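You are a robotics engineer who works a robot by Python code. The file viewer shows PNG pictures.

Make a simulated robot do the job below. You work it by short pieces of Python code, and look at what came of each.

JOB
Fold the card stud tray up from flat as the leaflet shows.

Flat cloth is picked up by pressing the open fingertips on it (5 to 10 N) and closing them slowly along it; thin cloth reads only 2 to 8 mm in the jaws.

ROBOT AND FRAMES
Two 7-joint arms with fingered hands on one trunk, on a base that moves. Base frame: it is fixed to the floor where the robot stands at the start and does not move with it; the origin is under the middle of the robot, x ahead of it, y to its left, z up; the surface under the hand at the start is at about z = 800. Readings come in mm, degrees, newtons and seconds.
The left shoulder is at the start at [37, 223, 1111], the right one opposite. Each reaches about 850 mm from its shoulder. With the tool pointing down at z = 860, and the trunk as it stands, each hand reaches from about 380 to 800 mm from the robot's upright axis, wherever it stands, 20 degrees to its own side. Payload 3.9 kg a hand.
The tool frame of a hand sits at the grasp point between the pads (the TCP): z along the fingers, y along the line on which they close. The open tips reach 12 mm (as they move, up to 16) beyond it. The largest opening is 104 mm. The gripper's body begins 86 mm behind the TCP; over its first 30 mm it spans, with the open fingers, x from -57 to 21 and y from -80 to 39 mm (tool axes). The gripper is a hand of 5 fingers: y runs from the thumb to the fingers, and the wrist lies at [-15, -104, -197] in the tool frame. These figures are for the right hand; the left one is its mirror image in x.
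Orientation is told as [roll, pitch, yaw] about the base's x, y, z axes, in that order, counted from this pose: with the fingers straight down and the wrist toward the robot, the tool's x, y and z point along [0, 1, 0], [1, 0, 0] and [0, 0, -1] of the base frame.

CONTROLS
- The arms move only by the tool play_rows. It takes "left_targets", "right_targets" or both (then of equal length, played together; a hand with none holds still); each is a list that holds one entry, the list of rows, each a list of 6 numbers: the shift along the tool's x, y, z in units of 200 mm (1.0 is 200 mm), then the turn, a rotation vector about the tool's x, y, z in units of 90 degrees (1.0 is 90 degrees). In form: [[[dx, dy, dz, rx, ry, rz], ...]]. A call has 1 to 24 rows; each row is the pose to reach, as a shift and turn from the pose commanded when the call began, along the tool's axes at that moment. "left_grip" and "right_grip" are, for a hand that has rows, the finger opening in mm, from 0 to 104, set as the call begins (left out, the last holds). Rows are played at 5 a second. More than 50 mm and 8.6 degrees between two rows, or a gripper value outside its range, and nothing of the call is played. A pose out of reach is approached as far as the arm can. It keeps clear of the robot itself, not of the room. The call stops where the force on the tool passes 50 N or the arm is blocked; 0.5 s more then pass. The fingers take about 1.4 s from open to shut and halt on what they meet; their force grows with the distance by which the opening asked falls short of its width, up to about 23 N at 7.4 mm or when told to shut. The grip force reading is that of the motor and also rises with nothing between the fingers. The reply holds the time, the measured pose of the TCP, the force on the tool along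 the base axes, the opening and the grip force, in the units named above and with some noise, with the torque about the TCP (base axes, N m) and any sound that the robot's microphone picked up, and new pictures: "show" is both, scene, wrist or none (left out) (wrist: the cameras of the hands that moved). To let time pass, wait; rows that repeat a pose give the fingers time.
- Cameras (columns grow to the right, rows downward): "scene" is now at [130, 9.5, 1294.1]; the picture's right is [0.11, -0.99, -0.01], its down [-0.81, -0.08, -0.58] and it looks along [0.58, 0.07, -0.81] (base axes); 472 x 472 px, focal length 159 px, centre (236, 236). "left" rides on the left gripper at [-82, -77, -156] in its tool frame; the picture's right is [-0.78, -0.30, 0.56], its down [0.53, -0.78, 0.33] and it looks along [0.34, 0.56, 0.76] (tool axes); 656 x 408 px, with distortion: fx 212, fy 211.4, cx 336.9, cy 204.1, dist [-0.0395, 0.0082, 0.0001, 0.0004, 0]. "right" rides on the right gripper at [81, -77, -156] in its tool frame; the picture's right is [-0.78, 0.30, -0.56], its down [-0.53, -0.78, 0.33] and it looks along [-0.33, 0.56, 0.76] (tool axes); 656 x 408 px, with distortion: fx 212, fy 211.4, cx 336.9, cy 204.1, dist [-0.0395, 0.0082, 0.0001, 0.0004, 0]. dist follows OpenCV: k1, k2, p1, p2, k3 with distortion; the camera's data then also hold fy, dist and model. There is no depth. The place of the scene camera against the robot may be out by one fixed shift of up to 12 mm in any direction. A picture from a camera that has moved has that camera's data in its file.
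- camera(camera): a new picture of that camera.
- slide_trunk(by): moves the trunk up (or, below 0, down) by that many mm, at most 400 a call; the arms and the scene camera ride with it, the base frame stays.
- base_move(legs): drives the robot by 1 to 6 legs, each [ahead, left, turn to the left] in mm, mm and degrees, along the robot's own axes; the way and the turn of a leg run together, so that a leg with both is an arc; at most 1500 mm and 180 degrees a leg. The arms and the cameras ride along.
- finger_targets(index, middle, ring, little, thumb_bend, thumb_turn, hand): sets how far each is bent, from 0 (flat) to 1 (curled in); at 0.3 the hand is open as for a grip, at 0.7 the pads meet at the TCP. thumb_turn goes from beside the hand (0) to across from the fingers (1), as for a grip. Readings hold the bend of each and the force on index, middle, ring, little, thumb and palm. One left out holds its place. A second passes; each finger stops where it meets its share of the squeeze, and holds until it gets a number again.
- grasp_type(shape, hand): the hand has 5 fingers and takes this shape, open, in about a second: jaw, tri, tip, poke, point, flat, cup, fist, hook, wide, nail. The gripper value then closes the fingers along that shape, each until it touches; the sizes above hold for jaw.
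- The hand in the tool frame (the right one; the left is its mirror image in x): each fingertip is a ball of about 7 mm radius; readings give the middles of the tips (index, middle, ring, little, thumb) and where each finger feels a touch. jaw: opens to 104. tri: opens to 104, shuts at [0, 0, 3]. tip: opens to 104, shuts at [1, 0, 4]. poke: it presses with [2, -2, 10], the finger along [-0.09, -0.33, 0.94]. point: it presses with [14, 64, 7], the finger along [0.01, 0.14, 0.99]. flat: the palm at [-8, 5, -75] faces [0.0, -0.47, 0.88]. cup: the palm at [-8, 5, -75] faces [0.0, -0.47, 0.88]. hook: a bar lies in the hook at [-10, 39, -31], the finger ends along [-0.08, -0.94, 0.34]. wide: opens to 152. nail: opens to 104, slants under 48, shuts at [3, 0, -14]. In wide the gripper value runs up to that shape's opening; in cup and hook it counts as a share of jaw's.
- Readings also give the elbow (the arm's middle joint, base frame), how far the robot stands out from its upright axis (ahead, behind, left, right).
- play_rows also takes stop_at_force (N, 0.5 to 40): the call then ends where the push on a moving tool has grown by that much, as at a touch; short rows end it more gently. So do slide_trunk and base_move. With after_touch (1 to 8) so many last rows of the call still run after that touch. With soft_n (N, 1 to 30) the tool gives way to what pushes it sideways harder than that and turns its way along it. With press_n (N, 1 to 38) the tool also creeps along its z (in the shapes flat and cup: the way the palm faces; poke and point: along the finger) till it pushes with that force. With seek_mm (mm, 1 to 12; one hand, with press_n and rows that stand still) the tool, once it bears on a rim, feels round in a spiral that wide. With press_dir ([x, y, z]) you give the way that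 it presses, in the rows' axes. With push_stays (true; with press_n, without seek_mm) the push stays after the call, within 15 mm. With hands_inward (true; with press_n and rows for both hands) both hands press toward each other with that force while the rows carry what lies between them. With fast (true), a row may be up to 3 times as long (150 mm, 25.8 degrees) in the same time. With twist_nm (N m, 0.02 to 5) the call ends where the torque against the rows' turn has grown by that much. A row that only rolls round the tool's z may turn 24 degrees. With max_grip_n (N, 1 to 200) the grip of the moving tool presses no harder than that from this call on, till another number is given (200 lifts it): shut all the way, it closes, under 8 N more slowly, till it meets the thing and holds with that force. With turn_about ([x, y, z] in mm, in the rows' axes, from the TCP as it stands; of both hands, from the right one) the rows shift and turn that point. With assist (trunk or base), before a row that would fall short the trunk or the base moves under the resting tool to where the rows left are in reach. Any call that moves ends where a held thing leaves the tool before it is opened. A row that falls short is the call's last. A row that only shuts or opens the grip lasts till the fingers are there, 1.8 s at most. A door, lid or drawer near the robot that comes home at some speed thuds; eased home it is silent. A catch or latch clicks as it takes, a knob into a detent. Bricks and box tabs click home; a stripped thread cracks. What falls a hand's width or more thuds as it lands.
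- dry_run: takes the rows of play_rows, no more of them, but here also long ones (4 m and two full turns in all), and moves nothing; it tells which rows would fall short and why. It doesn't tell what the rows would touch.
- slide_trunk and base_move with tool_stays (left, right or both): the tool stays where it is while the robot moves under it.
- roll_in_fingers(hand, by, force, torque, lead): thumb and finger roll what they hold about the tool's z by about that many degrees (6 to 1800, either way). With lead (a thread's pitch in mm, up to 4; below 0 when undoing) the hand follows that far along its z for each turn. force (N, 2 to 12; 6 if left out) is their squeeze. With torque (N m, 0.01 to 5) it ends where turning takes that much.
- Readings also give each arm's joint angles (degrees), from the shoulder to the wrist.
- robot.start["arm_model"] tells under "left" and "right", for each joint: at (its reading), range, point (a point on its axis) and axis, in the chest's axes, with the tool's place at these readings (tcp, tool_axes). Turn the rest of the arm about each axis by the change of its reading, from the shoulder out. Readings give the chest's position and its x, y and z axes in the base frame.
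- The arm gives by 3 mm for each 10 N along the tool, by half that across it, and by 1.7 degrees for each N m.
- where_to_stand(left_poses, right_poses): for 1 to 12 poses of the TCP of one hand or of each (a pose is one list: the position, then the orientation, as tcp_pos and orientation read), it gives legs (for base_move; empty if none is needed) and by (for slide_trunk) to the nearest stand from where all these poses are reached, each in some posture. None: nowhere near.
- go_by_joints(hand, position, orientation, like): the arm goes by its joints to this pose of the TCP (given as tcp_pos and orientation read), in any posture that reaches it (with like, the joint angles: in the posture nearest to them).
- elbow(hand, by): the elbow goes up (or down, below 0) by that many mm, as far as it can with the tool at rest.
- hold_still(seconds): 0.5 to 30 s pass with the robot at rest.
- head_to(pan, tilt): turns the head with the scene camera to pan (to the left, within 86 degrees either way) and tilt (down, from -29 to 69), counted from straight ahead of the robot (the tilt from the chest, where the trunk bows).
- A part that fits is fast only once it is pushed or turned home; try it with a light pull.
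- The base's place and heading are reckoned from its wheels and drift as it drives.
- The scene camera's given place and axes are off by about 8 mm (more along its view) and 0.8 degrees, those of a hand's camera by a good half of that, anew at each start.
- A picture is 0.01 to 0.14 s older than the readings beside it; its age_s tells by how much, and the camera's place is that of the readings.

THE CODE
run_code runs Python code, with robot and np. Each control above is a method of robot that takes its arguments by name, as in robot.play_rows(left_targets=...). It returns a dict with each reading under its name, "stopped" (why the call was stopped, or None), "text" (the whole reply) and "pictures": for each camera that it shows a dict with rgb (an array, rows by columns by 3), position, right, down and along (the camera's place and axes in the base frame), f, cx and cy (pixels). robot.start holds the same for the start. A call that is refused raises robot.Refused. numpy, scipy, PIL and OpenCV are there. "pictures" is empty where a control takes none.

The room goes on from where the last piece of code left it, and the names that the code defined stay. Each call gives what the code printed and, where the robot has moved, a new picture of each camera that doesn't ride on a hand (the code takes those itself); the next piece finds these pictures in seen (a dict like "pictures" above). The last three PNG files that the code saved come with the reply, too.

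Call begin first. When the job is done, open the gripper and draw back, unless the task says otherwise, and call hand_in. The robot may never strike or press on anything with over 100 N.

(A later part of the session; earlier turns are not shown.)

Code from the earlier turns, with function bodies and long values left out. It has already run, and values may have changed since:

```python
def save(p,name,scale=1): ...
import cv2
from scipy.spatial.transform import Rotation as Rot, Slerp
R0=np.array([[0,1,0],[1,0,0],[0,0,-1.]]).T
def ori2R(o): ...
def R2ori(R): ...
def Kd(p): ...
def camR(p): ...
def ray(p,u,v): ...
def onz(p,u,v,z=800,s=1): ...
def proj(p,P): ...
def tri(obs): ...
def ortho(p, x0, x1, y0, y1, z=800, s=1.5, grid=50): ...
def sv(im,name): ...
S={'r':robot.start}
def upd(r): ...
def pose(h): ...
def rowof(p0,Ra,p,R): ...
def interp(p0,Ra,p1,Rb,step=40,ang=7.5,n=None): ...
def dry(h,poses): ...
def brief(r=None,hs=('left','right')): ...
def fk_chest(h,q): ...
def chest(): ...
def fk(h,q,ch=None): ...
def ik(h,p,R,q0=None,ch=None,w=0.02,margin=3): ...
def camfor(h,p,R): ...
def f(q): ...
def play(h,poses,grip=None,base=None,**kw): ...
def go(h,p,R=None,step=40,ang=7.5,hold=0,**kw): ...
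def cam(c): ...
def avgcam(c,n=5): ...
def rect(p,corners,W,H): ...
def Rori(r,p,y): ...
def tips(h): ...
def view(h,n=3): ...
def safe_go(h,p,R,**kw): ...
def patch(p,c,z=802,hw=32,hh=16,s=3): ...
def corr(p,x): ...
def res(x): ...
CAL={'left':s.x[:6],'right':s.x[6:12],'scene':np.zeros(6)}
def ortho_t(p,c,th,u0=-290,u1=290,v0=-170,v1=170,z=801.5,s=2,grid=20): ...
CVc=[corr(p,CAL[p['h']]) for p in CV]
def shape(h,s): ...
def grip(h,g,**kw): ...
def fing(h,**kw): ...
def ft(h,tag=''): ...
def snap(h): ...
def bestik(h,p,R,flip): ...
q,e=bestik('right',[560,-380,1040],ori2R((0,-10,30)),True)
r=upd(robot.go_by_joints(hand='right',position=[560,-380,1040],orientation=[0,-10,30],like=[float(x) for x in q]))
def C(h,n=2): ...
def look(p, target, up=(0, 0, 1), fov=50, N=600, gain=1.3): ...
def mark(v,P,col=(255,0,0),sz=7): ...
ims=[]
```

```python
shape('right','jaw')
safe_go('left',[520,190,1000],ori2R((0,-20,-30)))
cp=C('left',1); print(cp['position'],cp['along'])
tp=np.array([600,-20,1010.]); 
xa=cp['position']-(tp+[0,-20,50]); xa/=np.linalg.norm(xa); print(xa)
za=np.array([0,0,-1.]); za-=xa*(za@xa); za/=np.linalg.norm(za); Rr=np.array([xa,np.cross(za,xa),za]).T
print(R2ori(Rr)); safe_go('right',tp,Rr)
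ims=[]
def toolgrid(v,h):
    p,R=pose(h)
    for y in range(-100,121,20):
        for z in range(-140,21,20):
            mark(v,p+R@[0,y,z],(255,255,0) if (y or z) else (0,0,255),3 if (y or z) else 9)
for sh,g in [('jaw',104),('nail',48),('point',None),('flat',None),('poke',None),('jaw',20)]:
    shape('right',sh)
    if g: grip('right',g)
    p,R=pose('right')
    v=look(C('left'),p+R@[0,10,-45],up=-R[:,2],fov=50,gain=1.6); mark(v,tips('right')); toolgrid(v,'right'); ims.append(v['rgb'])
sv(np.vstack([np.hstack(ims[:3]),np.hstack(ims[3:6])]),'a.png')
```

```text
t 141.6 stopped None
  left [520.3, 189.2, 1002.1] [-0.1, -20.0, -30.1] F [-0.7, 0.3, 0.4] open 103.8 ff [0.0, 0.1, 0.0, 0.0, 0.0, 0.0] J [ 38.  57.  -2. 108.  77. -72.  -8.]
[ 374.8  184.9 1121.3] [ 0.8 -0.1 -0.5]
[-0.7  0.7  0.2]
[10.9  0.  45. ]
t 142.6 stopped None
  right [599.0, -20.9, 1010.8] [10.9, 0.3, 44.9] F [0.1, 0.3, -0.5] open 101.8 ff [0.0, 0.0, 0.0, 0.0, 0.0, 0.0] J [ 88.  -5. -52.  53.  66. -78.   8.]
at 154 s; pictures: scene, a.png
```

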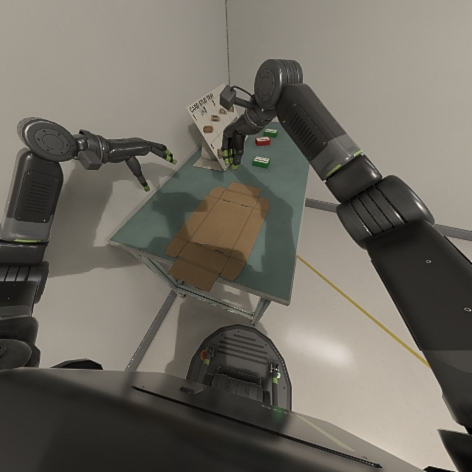

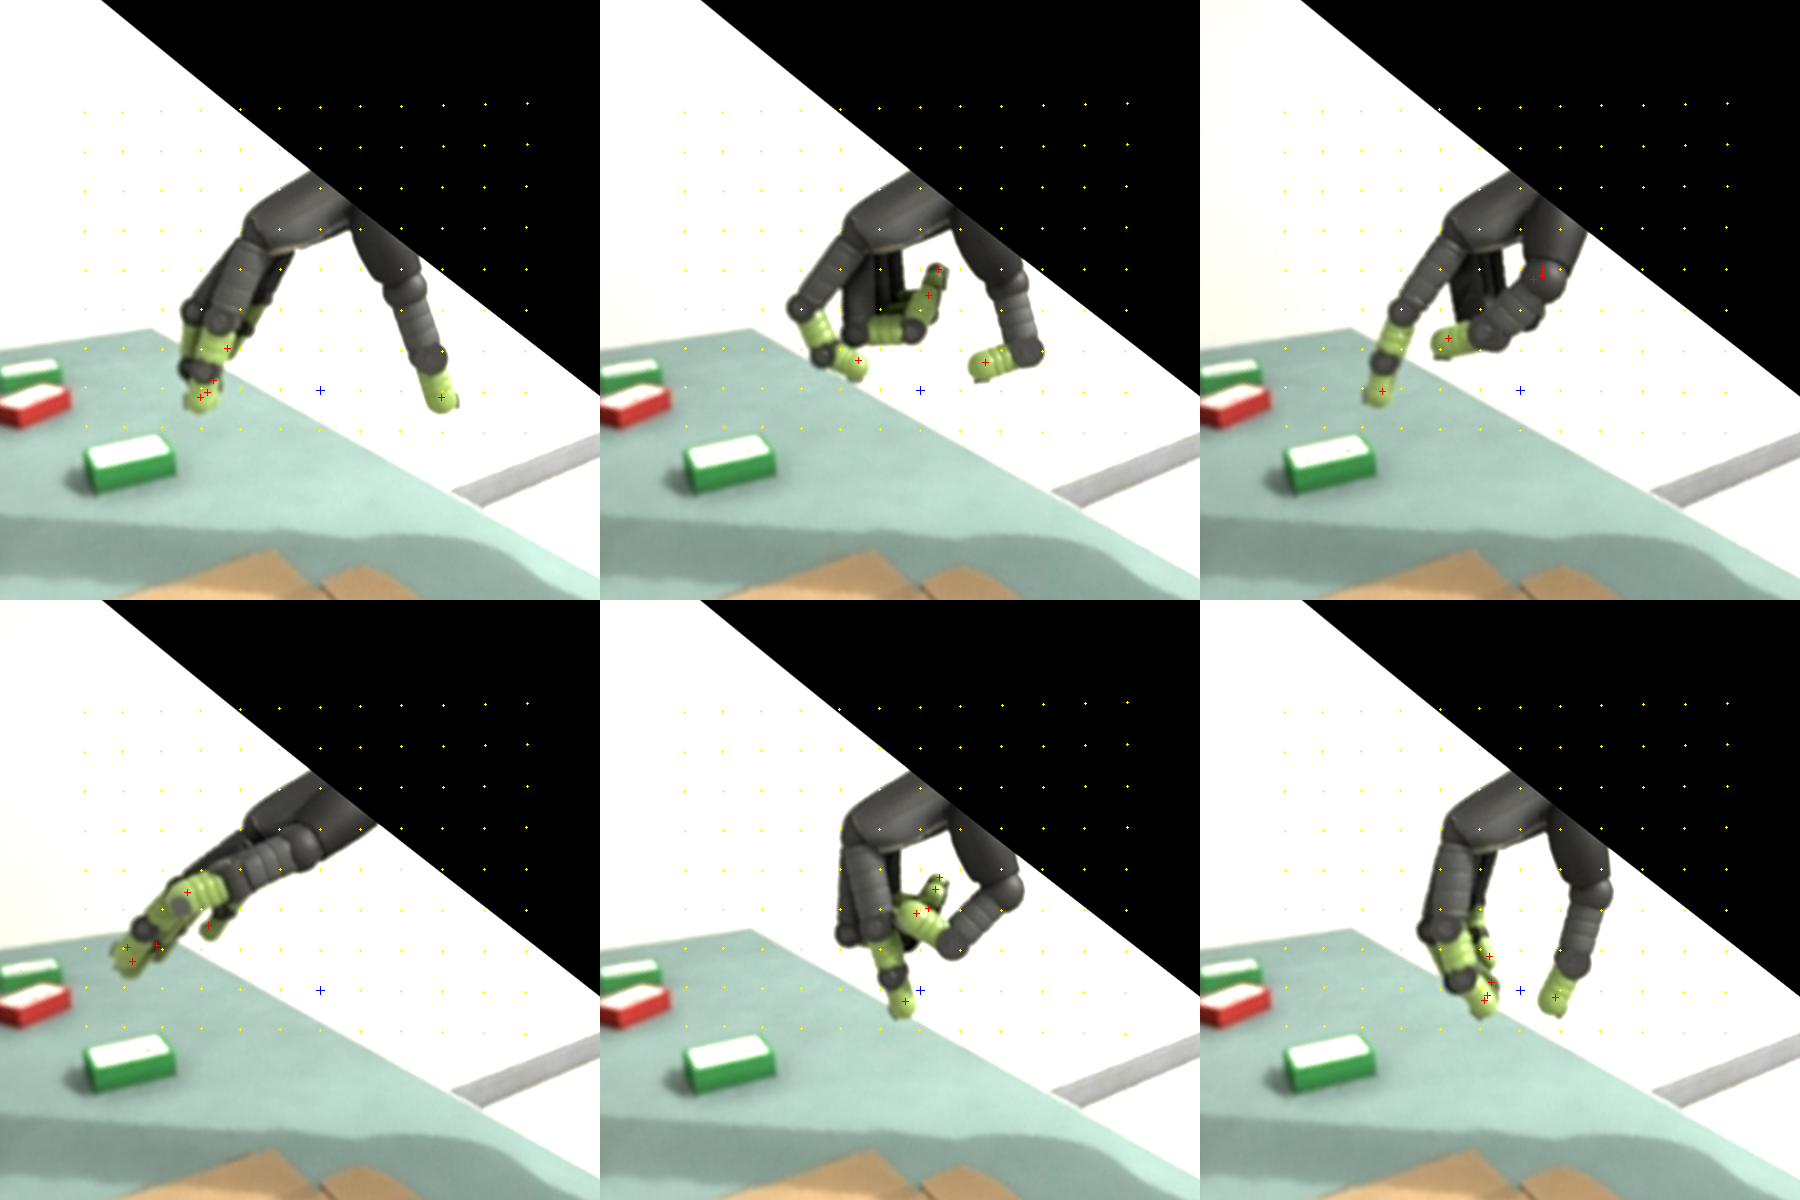

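```python
T=dict(c=np.array([524.8,6.2]),th=-11.1,z=801.0,wL=0,wR=0,eNL=0,eNR=0,eFL=0,eFR=0,N=0,F=0,sN=0,sF=0,fN=0,fF=0)
def Rz(a): return Rot.from_euler('z',a,degrees=True).as_matrix()
def Rx(a): return Rot.from_euler('x',a,degrees=True).as_matrix()
def Ry(a): return Rot.from_euler('y',a,degrees=True).as_matrix()
def W(P,t=None):
    t=t or T; return np.array(P,float)@Rz(t['th']).T+[*t['c'],t['z']]
def Wi(P,t=None):
    t=t or T; return (np.array(P,float)-[*t['c'],t['z']])@Rz(t['th'])
def RT(yaw,tilt=0,side=0):
    # yaw in tray frame; tilt>0 raises the fingers' side (thumb lower); side: roll about tool y
    return Rz(T['th']+yaw)@Ry(-tilt)@Rx(side)@R0
def panels(t=None):
    t=t or T; P={}
    P['B']=np.array([[129,82,0],[129,-82,0],[-129,-82,0],[-129,82,0.]])
    for s,k in [(1,'L'),(-1,'R')]:
        a=np.radians(t['w'+k]); d=np.array([0,s*np.cos(a),np.sin(a)]); n=np.array([0,-s*np.sin(a),np.cos(a)]); o=np.array([0,82*s,0.]); ex=np.array([1.,0,0])
        P['w'+k]=np.array([o+126*ex,o+126*ex+63*d,o-126*ex+63*d,o-126*ex])
        for e,m in [(1,'F'),(-1,'N')]:
            b=np.radians(t['e'+m+k]); g=e*ex*np.cos(b)+n*np.sin(b); oo=o+126*e*ex
            P['e'+m+k]=np.array([oo+x*g+y*d for x,y in [(0,3),(72,3),(77,7),(77,46),(55,57),(0,61)]])
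    for e,m in [(1,'F'),(-1,'N')]:
        o=np.array([129.*e,0,0]); a=0; ey=np.array([0,1.,0])
        for key,L,w in [(m,63,83),('s'+m,8,78),('f'+m,61,78)]:
            a+=np.radians(t[key]); d=np.array([e*np.cos(a),0,np.sin(a)])
            P[key]=np.array([o+w*ey,o+w*ey+L*d,o-w*ey+L*d,o-w*ey]); o=o+L*d
        for s in (1,-1): P['slot'+m+str(s)]=np.array([[120*e,26*s,0],[125*e,26*s,0],[125*e,60*s,0],[120*e,60*s,0.]])
    return P
def overlay(v,t=None,col=(0,255,255),keys=None):
    for k,Pn in panels(t).items():
        if keys and k not in keys: continue
        Q=W(Pn,t); Q=np.vstack([np.linspace(Q[i],Q[(i+1)%len(Q)],8) for i in range(len(Q))])
        uv=proj(v,Q)
        if np.abs(uv).max()<5000: cv2.polylines(v['rgb'],[np.round(uv*8).astype(np.int32)],True,col,1,cv2.LINE_AA,3)
def big(p,s=2,gain=1.25,crop=None):
    q=dict(p); im=np.asarray(p['rgb'],np.float32); x0=y0=0
    if crop: x0,y0,x1,y1=crop; im=im[y0:y1,x0:x1]
    q['rgb']=np.clip(cv2.resize(im,None,fx=s,fy=s,interpolation=cv2.INTER_CUBIC)*gain,0,255).astype(np.uint8)
    q['f']=p['f']*s; q['fy']=p.get('fy',p['f'])*s; q['cx']=(p['cx']-x0+.5)*s-.5; q['cy']=(p['cy']-y0+.5)*s-.5; return q
LAST={}
def shot(ov=True,name='a.png',s=1.45,cams=('left','right')):
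    ims=[]
    for h in cams:
        LAST[h]=C(h); v=big(LAST[h],s)
        if ov: overlay(v)
        ims.append(v['rgb'])
    sv(np.hstack(ims),name)
def st(hs=('left','right')):
    r=S['r']
    for h in hs:
        print(h,'tcp',Wi(pose(h)[0]),'F',np.array(r.get(h+'_mean force') or r[h+'_contact_force'])@Rz(T['th']),'ff',r[h+'_finger forces'],'tips',Wi(tips(h)).round(0).tolist())
def upd(r):
    old={k:v for k,v in S['r'].items() if not (k.endswith('mean force') or k.endswith('_touch') or 'sound' in k or 'heard' in k)}
    S['r']={**old,**r}
    for l in r['text'].split('\n'):
        if any(w in l.lower() for w in ['click','thud','crack','sound','heard']): print('SOUND:',l)
    return r
def wait(s=0.6): return upd(robot.hold_still(seconds=s))
safe_go('right',W([60,-150,120]),RT(70))
shape('right','nail'); grip('right',48)
grip('left',60)
safe_go('left',W([-70,22,120]),RT(-70))
safe_go('left',W([-70,22,25]),RT(-80))
wait(); st(); shot()
```

```text
t 155.0 stopped None
  right [553.6, -154.6, 919.9] [0.0, -0.1, 59.1] F [0.3, -0.7, -0.4] open 19.8 ff [0.0, 0.0, 0.0, 0.0, 0.0, 0.0] J [ 74.  21. -56.  86.  69. -76.  -4.]
t 162.0 stopped None
  left [459.0, 41.1, 920.7] [0.4, 0.0, -81.2] F [0.4, 0.1, -0.6] open 59.7 ff [0.0, 0.1, 0.1, 0.0, 0.0, 0.0] J [ 54.  42. -28. 103.  88. -95. -36.]
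t 163.1 stopped None
  left [459.8, 40.1, 824.4] [-0.5, -0.4, -91.3] F [-0.2, -0.1, -0.3] open 59.7 ff [0.0, 0.0, 0.0, 0.0, 0.1, 0.0] J [ 46.  40. -32.  96.  86. -91. -55.]
left tcp [-70.1  21.5  22.7] F [ 0.2 -0.3 -0. ] ff [0.0, 0.0, 0.0, 0.1, 0.0, 0.0] tips [[-70.0, -16.0, 19.0], [-53.0, -13.0, 18.0], [-36.0, -11.0, 22.0], [-21.0, -11.0, 35.0], [-76.0, 60.0, 21.0]]
right tcp [  59.6 -152.7  118.5] F [-0.1  0.1 -0.1] ff [0.1, 0.0, 0.0, 0.0, 0.1, 0.0] tips [[70.0, -124.0, 132.0], [67.0, -159.0, 166.0], [81.0, -169.0, 174.0], [91.0, -173.0, 181.0], [47.0, -183.0, 132.0]]
at 164 s; pictures: scene, a.png
```

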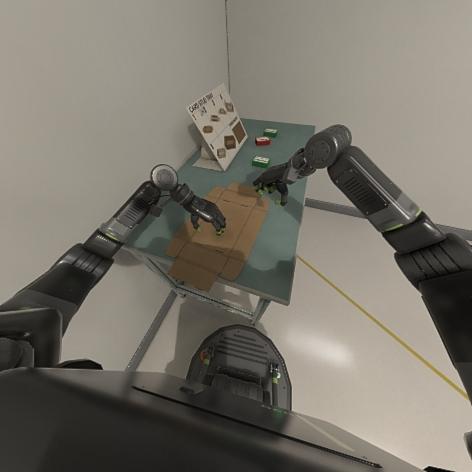

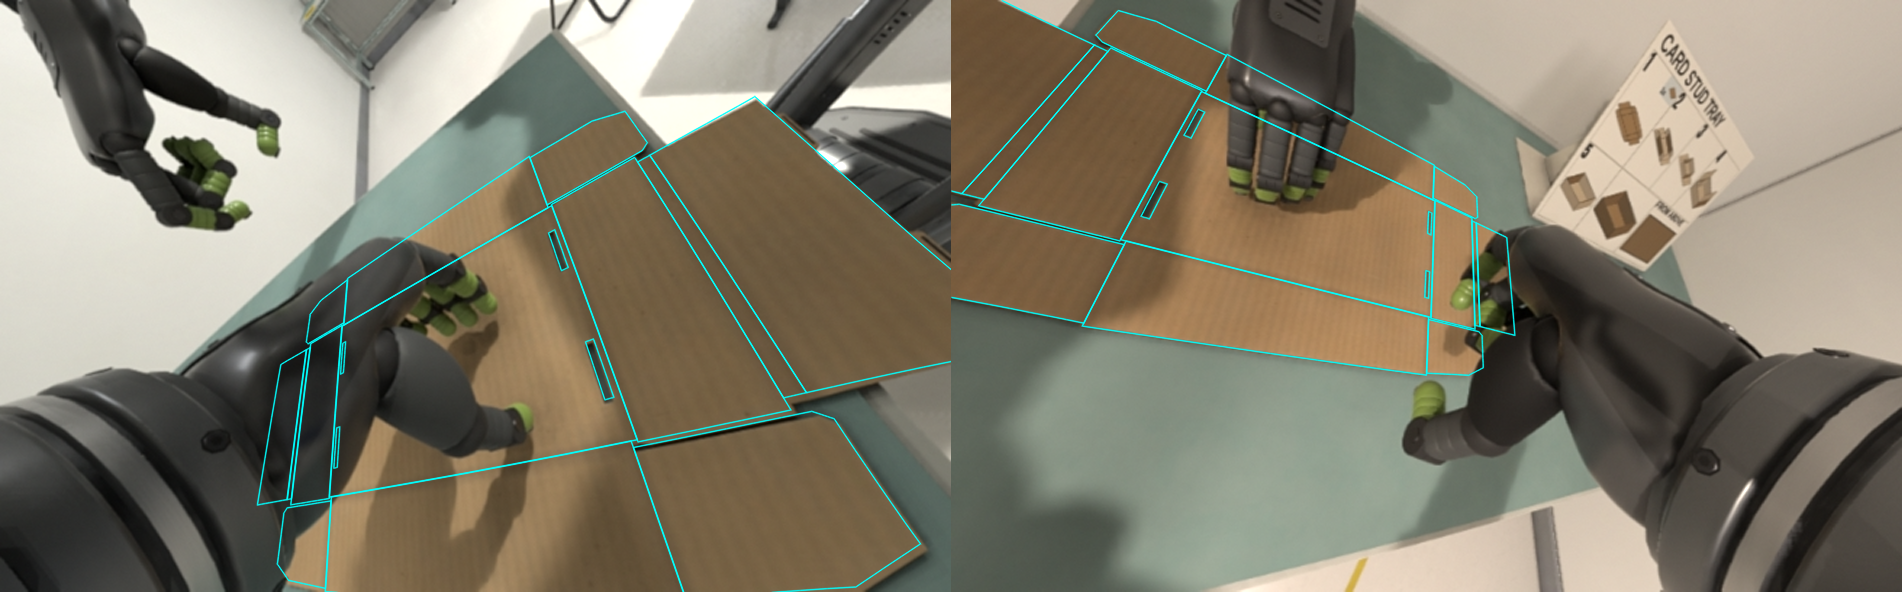

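```python
def press(h,n,rows=6,stays=True,**kw):
    r=upd(robot.play_rows(**{h+'_targets':[[[0]*6]*rows]},press_n=n,push_stays=stays,**kw)); brief(r,(h,)); return r
def tip_pose(h,i,Pt,R):
    return W(Pt)-R@np.array(S['r'][h+'_fingertips'][i])
go('left',W([-70,22,5]),RT(-80),step=3,stop_at_force=2)
press('left',8)
R=RT(80,6)
safe_go('right',tip_pose('right',4,[40,-163,25],R),R)
go('right',tip_pose('right',4,[40,-163,0],R),R,step=2,stop_at_force=1.5)
wait(); st(); print(S['r'].get('right_touch'),S['r'].get('left_touch')); shot(False)
```

```text
t 165.3 stopped stopped in row 5 (left hand): the force on the tool changed by as much as was asked; the commanded pose now lies on the row's line, as far along as the tool got
  left [460.7, 40.4, 814.4] [0.2, -0.2, -91.2] F [-0.4, 0.3, 1.1] open 59.7 ff [0.4, 0.5, 0.0, 0.0, 0.0, 0.0] J [ 45.  39. -32.  95.  85. -90. -56.]
t 167.1 stopped None
  left [460.7, 40.6, 814.4] [0.2, 0.0, -91.0] F [-0.7, -1.4, 8.8] open 63.1 ff [2.4, 1.1, 0.0, 0.0, 5.4, 0.1] J [ 45.  39. -32.  95.  85. -90. -56.]
t 168.2 stopped None
  right [547.0, -129.7, 813.7] [0.1, -6.1, 69.0] F [-0.5, -0.8, 0.3] open 48.0 ff [0.0, 0.1, 0.0, 0.1, 0.0, 0.0] J [ 62.  19. -57.  81.  71. -62. -23.]
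t 171.1 stopped stopped in row 12 (right hand): the force on the tool changed by as much as was asked; the commanded pose now lies on the row's line, as far along as the tool got
  right [544.0, -129.7, 797.2] [0.1, -6.1, 68.8] F [-0.3, 0.6, -0.1] open 48.0 ff [0.0, 0.0, 0.1, 0.0, 0.4, 0.0] J [ 60.  19. -58.  80.  70. -60. -24.]
left tcp [-69.5  21.3  13.1] F [-0.2  0.7  8.2] ff [4.0, 1.0, 0.0, 0.0, 3.0, 0.0] tips [[-69.0, -14.0, 9.0], [-53.0, -12.0, 10.0], [-35.0, -11.0, 13.0], [-20.0, -12.0, 26.0], [-76.0, 56.0, 11.0]]
right tcp [  44.9 -129.7   -3.8] F [-0.1 -0.3  0.2] ff [0.0, 0.0, 0.0, 0.1, 0.3, 0.0] tips [[50.0, -101.0, 13.0], [52.0, -140.0, 43.0], [68.0, -148.0, 50.0], [79.0, -151.0, 57.0], [38.0, -163.0, 7.0]]
[None, None, None, None, [-2.8, -32.0, -6.3]] [[-9.1, 35.0, 11.9], [7.5, 36.0, 12.9], None, None, [-3.9, -38.9, 10.9]]
at 172 s; pictures: scene, a.png
```

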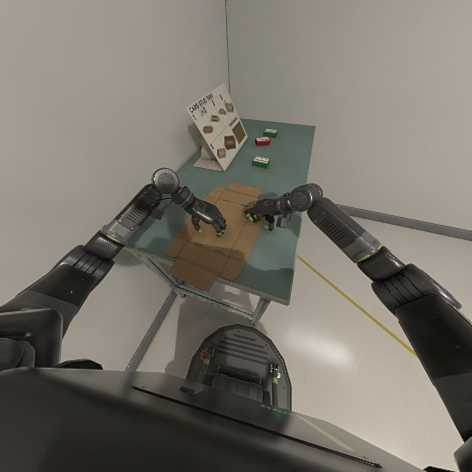

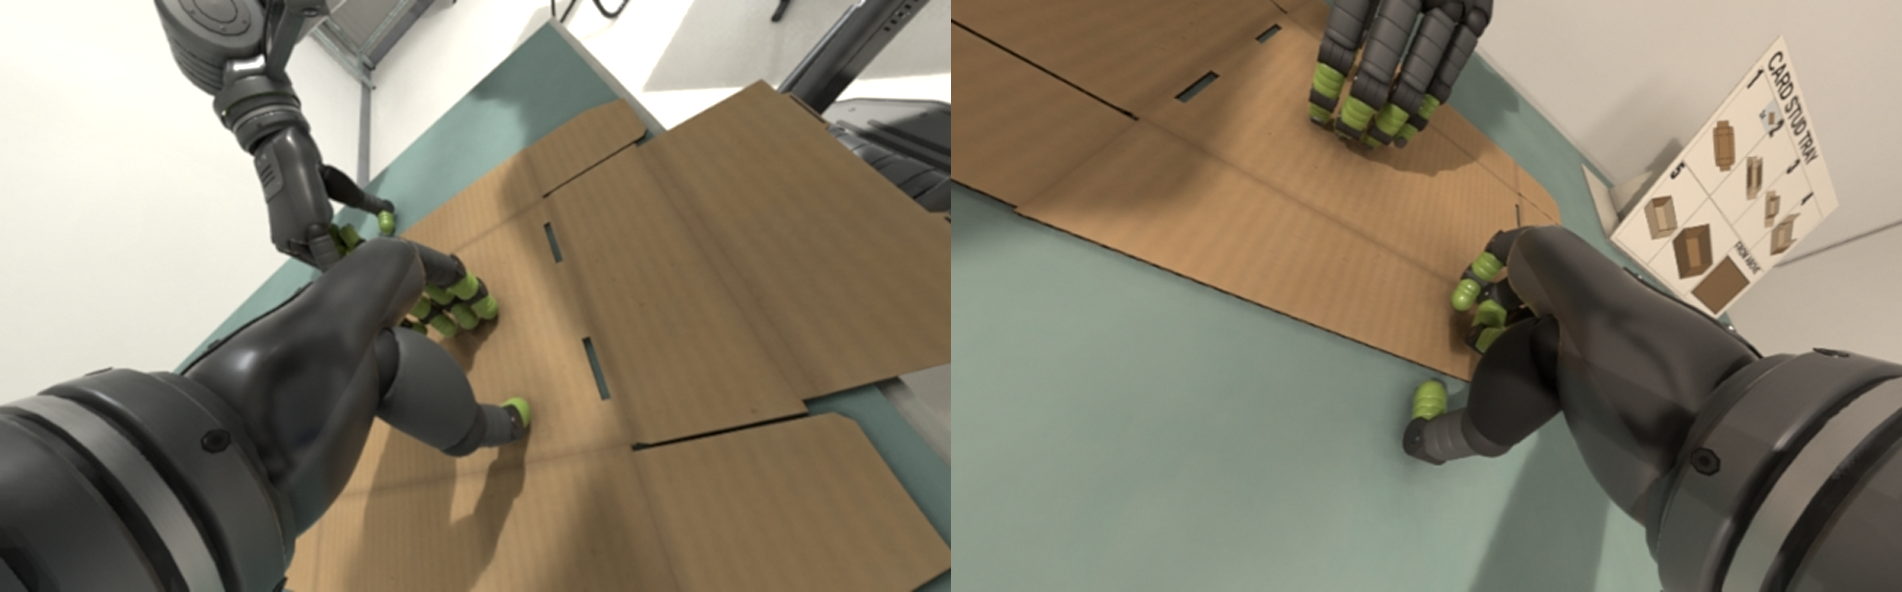

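```python
def rel(h,d,n=1,hold=0,**kw):
    p0,Ra=pose(h); dd=Ra.T@(Rz(T['th'])@np.array(d,float))/200
    rows=[list(dd*k/n)+[0,0,0] for k in range(1,n+1)]; rows+=[rows[-1]]*hold
    r=upd(robot.play_rows(**{h+'_targets':[rows]},**kw))
    if r['stopped']: print('STOP',r['stopped'])
    return r
def touchW(h):
    p,R=pose(h); t=S['r'].get(h+'_touch') or []
    return [None if x is None else Wi(p+R@np.array(x)).round(1).tolist() for x in t]
def log(h,i):
    r=S['r']; print(Wi(tips(h))[i],'F',np.array(r.get(h+'_mean force') or r[h+'_contact_force'])@Rz(T['th']),r[h+'_finger forces'],touchW(h))
for k in range(5):
    rel('right',[0,4,0],2,hold=3,press_n=1.5); log('right',4)
    F=np.array(S['r']['right_mean force'])@Rz(T['th'])
    if F[1]<-4: break
shot(False)
```

```text
[  38.2 -158.8    5.3] F [-0.3 -1.2  2. ] [0.0, 0.0, 0.0, 0.1, 1.0, 0.0] [None, None, None, None, [43.3, -156.8, -2.2]]
[  38.3 -154.2    6. ] F [-0.1 -1.3  1.9] [0.1, 0.1, 0.0, 0.1, 0.7, 0.0] [None, None, None, None, [43.6, -152.0, -1.9]]
[  39.1 -150.4    7.7] F [-0.2 -1.   1.9] [0.1, 0.0, 0.1, 0.0, 2.3, 0.0] [None, None, None, None, [39.8, -145.2, 1.8]]
[  39.3 -148.3    7.2] F [ 0.3 -4.3  1.6] [0.0, 0.1, 0.1, 0.0, 4.7, 0.1] [None, None, None, None, [37.0, -142.9, 0.9]]
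at 177 s; pictures: scene, a.png
```

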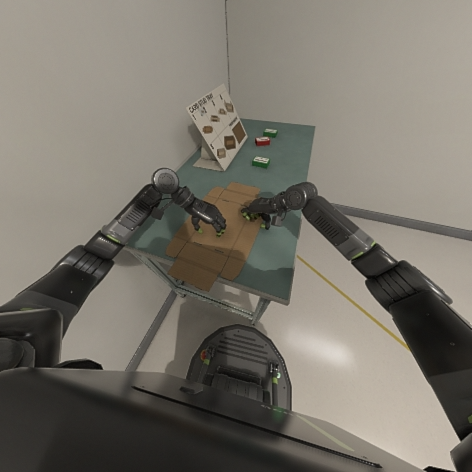

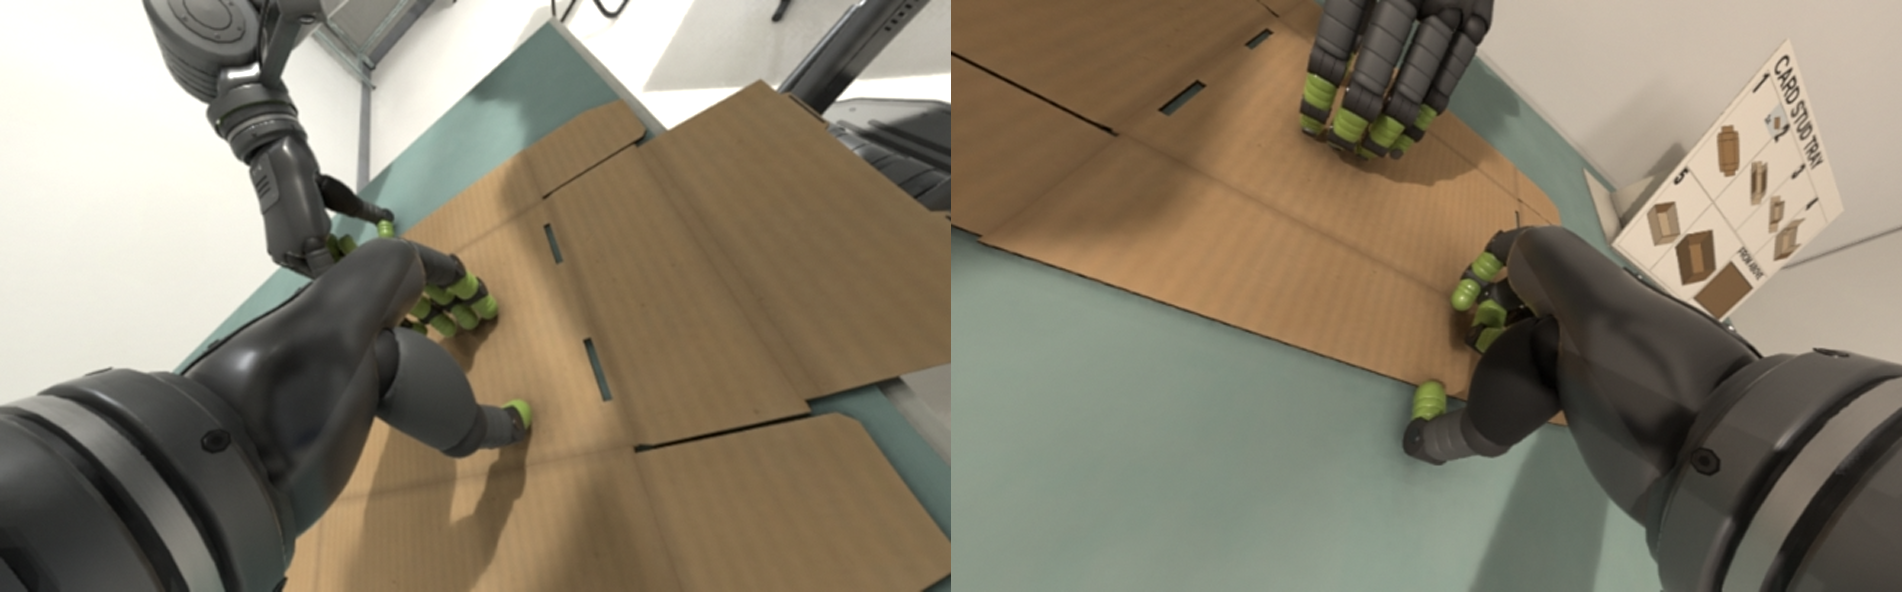

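```python
for d in [[0,0.2,4],[0,0.6,4],[0,1,4]]:
    rel('right',d,2,hold=3); log('right',4)
shot(True)
```

```text
[  39.6 -148.1    9.3] F [ 0.9 -3.  -0.9] [0.1, 0.1, 0.0, 0.0, 3.2, 0.0] [None, None, None, None, [35.1, -141.1, 2.9]]
[  39.5 -146.7   15.3] F [ 0.5 -0.3  0. ] [0.1, 0.0, 0.1, 0.0, 0.1, 0.1] []
[  39.6 -146.3   18.8] F [0.1 0.4 0.1] [0.1, 0.1, 0.0, 0.0, 0.0, 0.0] []
at 180 s; pictures: scene, a.png
```

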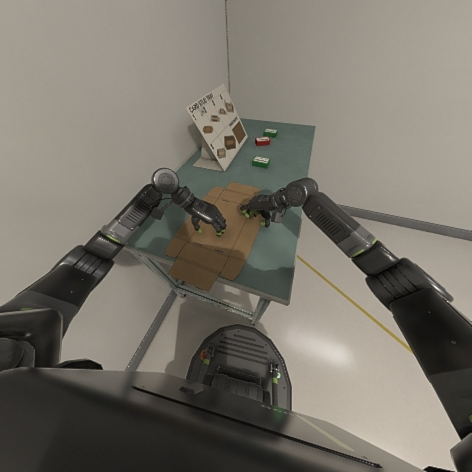

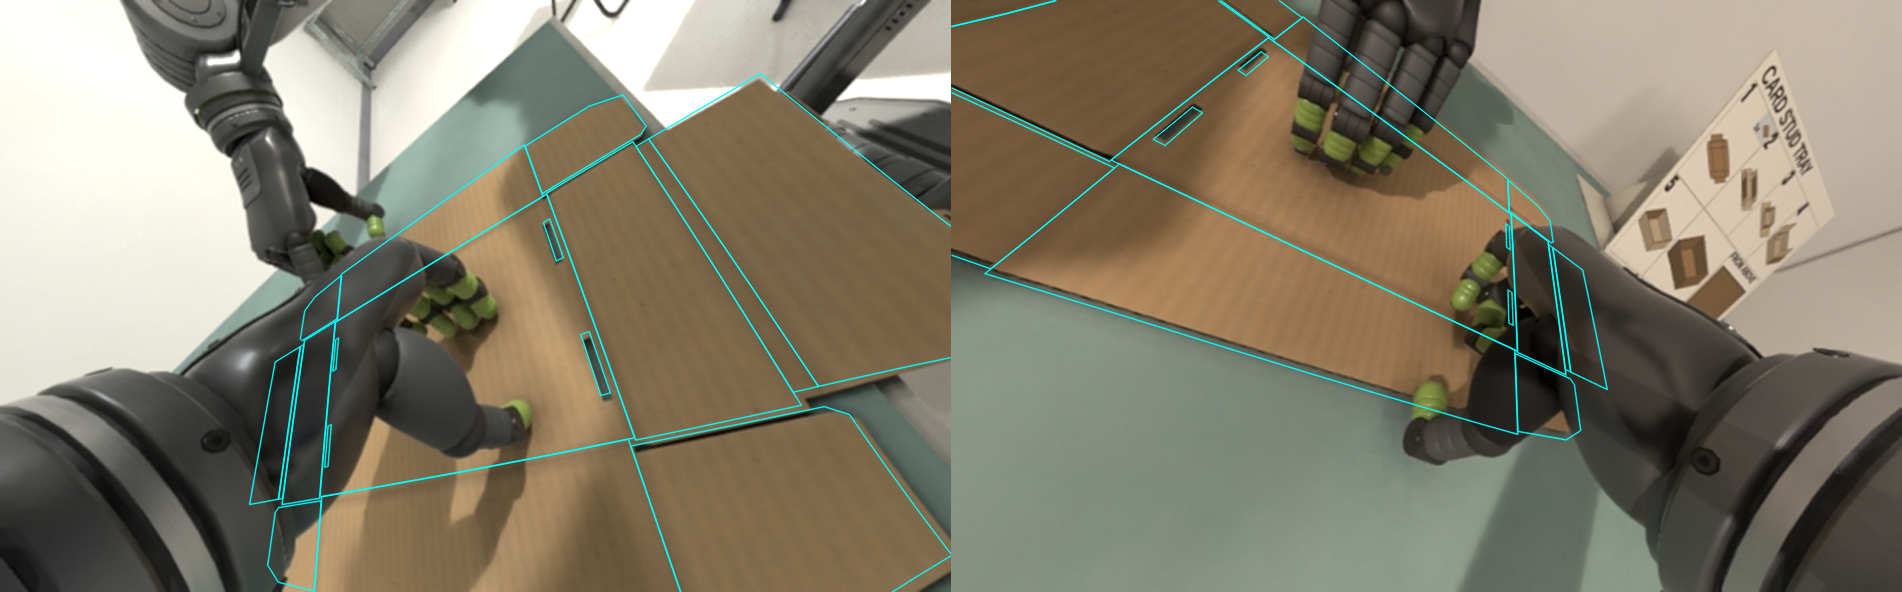

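```python
rel('right',[0,-30,60],3)
safe_go('right',[470,-300,960],ori2R((0,0,20)))
wait(); pr=C('right')
sv(np.hstack([ortho(big(pr,1),220,900,-400,100,z=799,s=1.5),ortho(big(CVc[1],1),220,900,-400,400,z=799,s=1.5)]),'a.png')
```

```text
t 184.1 stopped None
  right [469.5, -298.2, 960.2] [-0.1, 0.1, 19.8] F [-0.7, -0.8, -0.4] open 47.9 ff [0.1, 0.0, 0.0, 0.0, 0.1, 0.0] J [ 68.  44. -47. 122.  57. -93.  41.]
at 185 s; pictures: scene, a.png
```

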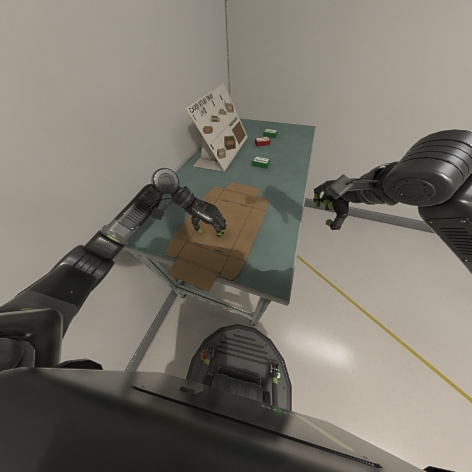

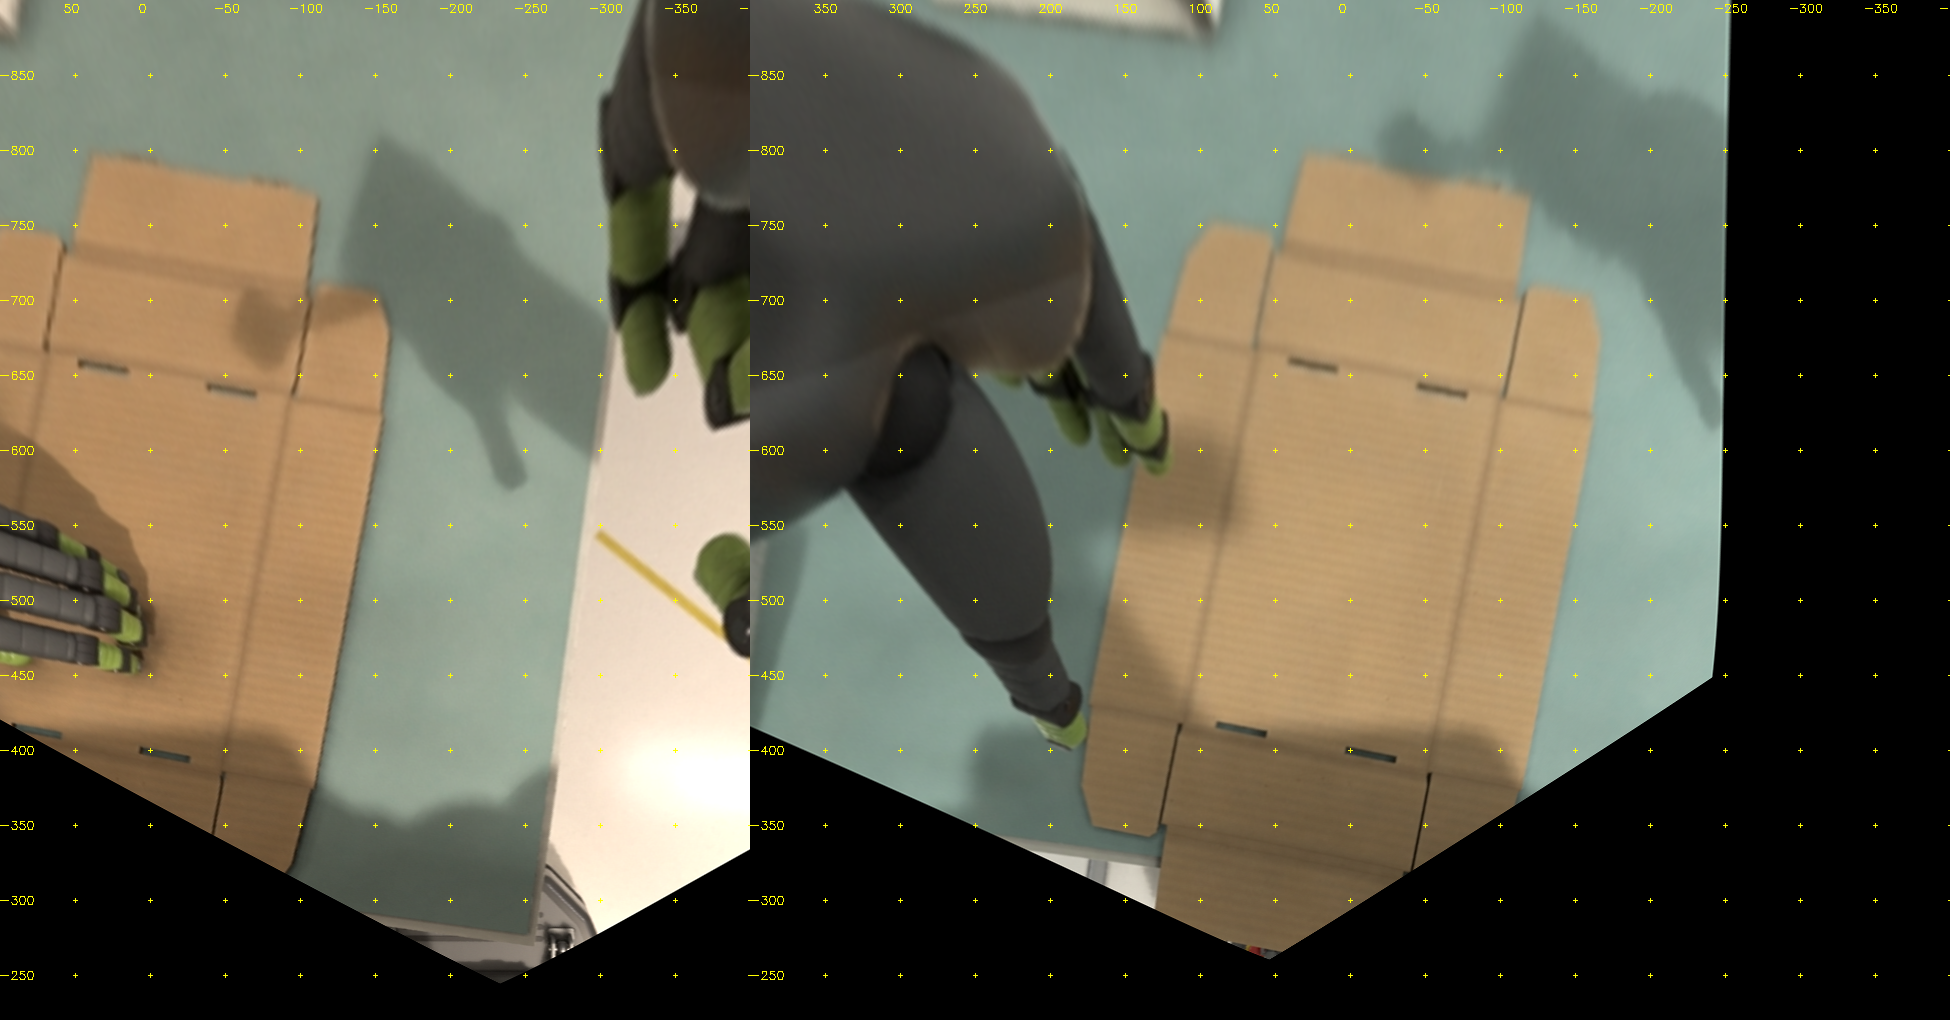

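```python
K_=np.array([270,-256.]); tex=np.array([np.cos(np.radians(-7.5)),np.sin(np.radians(-7.5))]); tey=np.array([-tex[1],tex[0]])
def tab(P): P=np.array(P,float)[...,:2]-K_; return np.stack([P@tex,P@tey],-1)
T['c']=np.array([526,10.]); T['th']=-10.2
def slide(h,c1,th1,n_=5,step=10,ang=4,**kw):
    # carry the tray frame from T to (c1,th1) with hand h pressing on it
    p0,Ra=pose(h); c0=T['c'].copy(); th0=T['th']; pl=Wi(p0)
    n=max(1,int(np.ceil(max(np.linalg.norm(np.array(c1)-c0)/step,abs(th1-th0)/ang))))
    ps=[]
    for k in range(1,n+1):
        t=dict(T); t['c']=c0+(np.array(c1)-c0)*k/n; t['th']=th0+(th1-th0)*k/n
        ps.append((W(pl,t),Rz(t['th']-th0)@Ra))
    assert n<=23
    tx=dry(h,ps)
    if 'every row is in reach' not in tx: print(tx); return
    if n_: kw.update(press_n=n_,push_stays=True)
    r=play(h,ps+[ps[-1]],**kw); brief(r,(h,))
    T['c']=np.array(c1,float); T['th']=th1
safe_go('right',[470,-400,960],ori2R((0,0,20)))
press('left',5)
slide('left',[530,-50],-9.5)
wait(); st(); shot()
```

```text
t 185.8 stopped None
  right [470.6, -401.3, 959.8] [-0.1, 0.0, 20.1] F [-0.7, 0.0, -0.6] open 47.9 ff [0.1, 0.0, 0.0, 0.1, 0.0, 0.0] J [ 61.  60. -38. 120.  67. -84.  28.]
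t 187.2 stopped None
  left [460.8, 40.1, 814.0] [0.2, -0.2, -91.0] F [0.1, 1.5, 6.3] open 56.3 ff [3.8, 0.9, 0.0, 0.0, 1.2, 0.0] J [ 45.  39. -32.  95.  85. -89. -56.]
t 189.3 stopped None
  left [463.5, -20.2, 814.0] [0.1, 0.0, -90.6] F [0.0, 3.2, 4.8] open 57.9 ff [0.0, 4.4, 0.0, 0.0, 0.0, 0.1] J [ 48.  33. -36.  96.  80. -88. -49.]
left tcp [-70.3  18.4  12.9] F [-0.6  2.3  4.3] ff [0.1, 4.3, 0.0, 0.0, 0.1, 0.0] tips [[-70.0, -20.0, 10.0], [-54.0, -16.0, 10.0], [-37.0, -14.0, 13.0], [-22.0, -15.0, 25.0], [-76.0, 56.0, 10.0]]
right tcp [   0.6 -354.   159. ] F [-0.1  0.3  0.1] ff [0.0, 0.0, 0.0, 0.0, 0.0, 0.0] tips [[27.0, -338.0, 172.0], [2.0, -363.0, 206.0], [6.0, -380.0, 214.0], [11.0, -389.0, 221.0], [-28.0, -369.0, 173.0]]
at 190 s; pictures: scene, a.png
```

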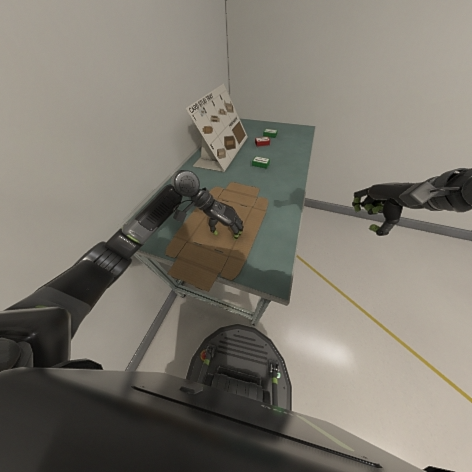

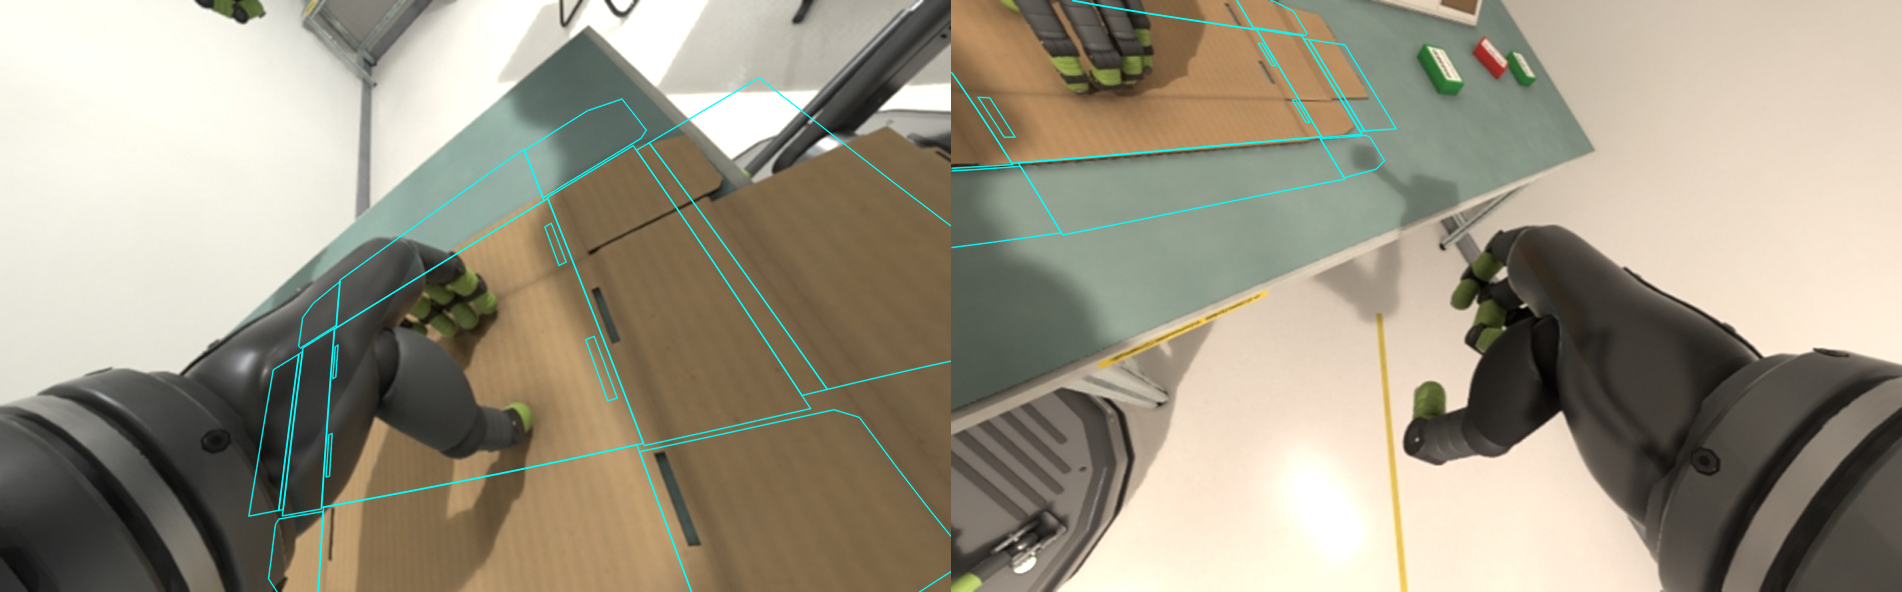

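```python
T['c']=np.array([526,10.]); T['th']=-10.2
rel('left',[0,0,40],3)
shape('left','wide'); grip('left',140); ft('left')
R=RT(-40,-1)
safe_go('left',W([-10,0,30]),R)
go('left',W([-10,0,-15]),R,step=2.5,stop_at_force=2)
press('left',5); st(); print(S['r']['left_touch'])
slide('left',[528,-20],-10.2)
wait(); st(); print(S['r']['left_touch']); shot()
```

```text
[0.22, 0.21, 0.17, 0.06, 0.0, 1.0] 139.8 [[-5.9, 73.8, -6.3], [11.1, 76.8, -6.8], [26.9, 78.2, -11.6], [44.6, 74.0, -33.3], [0.1, -74.4, -7.3]]
t 195.0 stopped None
  left [516.3, 12.6, 832.0] [0.0, 0.8, -49.9] F [0.5, 0.0, 0.3] open 140.1 ff [0.0, 0.0, 0.0, 0.0, 0.1, 0.1] J [ 46.  35. -33. 101.  60. -80. -12.]
t 198.4 stopped stopped in row 14 (left hand): the force on the tool changed by as much as was asked; the commanded pose now lies on the row's line, as far along as the tool got
  left [517.1, 11.7, 803.7] [0.2, 0.7, -50.1] F [0.7, 0.4, 1.3] open 140.2 ff [0.0, 1.0, 0.1, 0.1, 0.0, 0.1] J [ 43.  35. -33.  99.  59. -76. -14.]
t 200.1 stopped None
  left [517.3, 12.2, 802.4] [0.1, 0.3, -50.1] F [-1.4, 0.9, 5.2] open 140.6 ff [0.0, 4.9, 0.1, 0.1, 0.0, 0.0] J [ 43.  35. -33.  99.  59. -76. -15.]
left tcp [-9.   0.6  1.4] F [-1.1  0.4  3.5] ff [0.0, 4.9, 0.1, 0.1, 0.0, 0.0] tips [[45.0, -52.0, 10.0], [58.0, -41.0, 9.0], [68.0, -29.0, 13.0], [77.0, -13.0, 34.0], [-69.0, 50.0, 11.0]]
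right tcp [  19.1 -412.4  159.1] F [ 0.  -0.1 -0. ] ff [0.0, 0.1, 0.0, 0.1, 0.0, 0.1] tips [[46.0, -396.0, 173.0], [20.0, -422.0, 206.0], [25.0, -438.0, 214.0], [30.0, -447.0, 221.0], [-9.0, -428.0, 173.0]]
[None, [9.0, 80.0, -0.9], None, None, None]
t 201.3 stopped None
  left [519.6, -16.4, 803.3] [0.0, 0.3, -49.8] F [0.4, 2.5, 6.0] open 140.4 ff [0.1, 5.2, 0.0, 0.0, 0.0, 0.0] J [ 44.  31. -36.  99.  56. -76. -11.]
left tcp [-8.8  2.1  2.3] F [-0.1  2.3  5.2] ff [0.0, 4.9, 0.0, 0.1, 0.0, 0.0] tips [[46.0, -51.0, 11.0], [58.0, -39.0, 10.0], [69.0, -27.0, 14.0], [77.0, -11.0, 35.0], [-69.0, 51.0, 12.0]]
right tcp [  12.2 -383.2  159. ] F [0.3 0.1 0.1] ff [0.0, 0.0, 0.1, 0.0, 0.0, 0.0] tips [[39.0, -367.0, 172.0], [13.0, -393.0, 206.0], [18.0, -409.0, 214.0], [23.0, -418.0, 221.0], [-16.0, -398.0, 173.0]]
[None, [9.4, 82.3, -0.9], None, None, None]
at 202 s; pictures: scene, a.png
```

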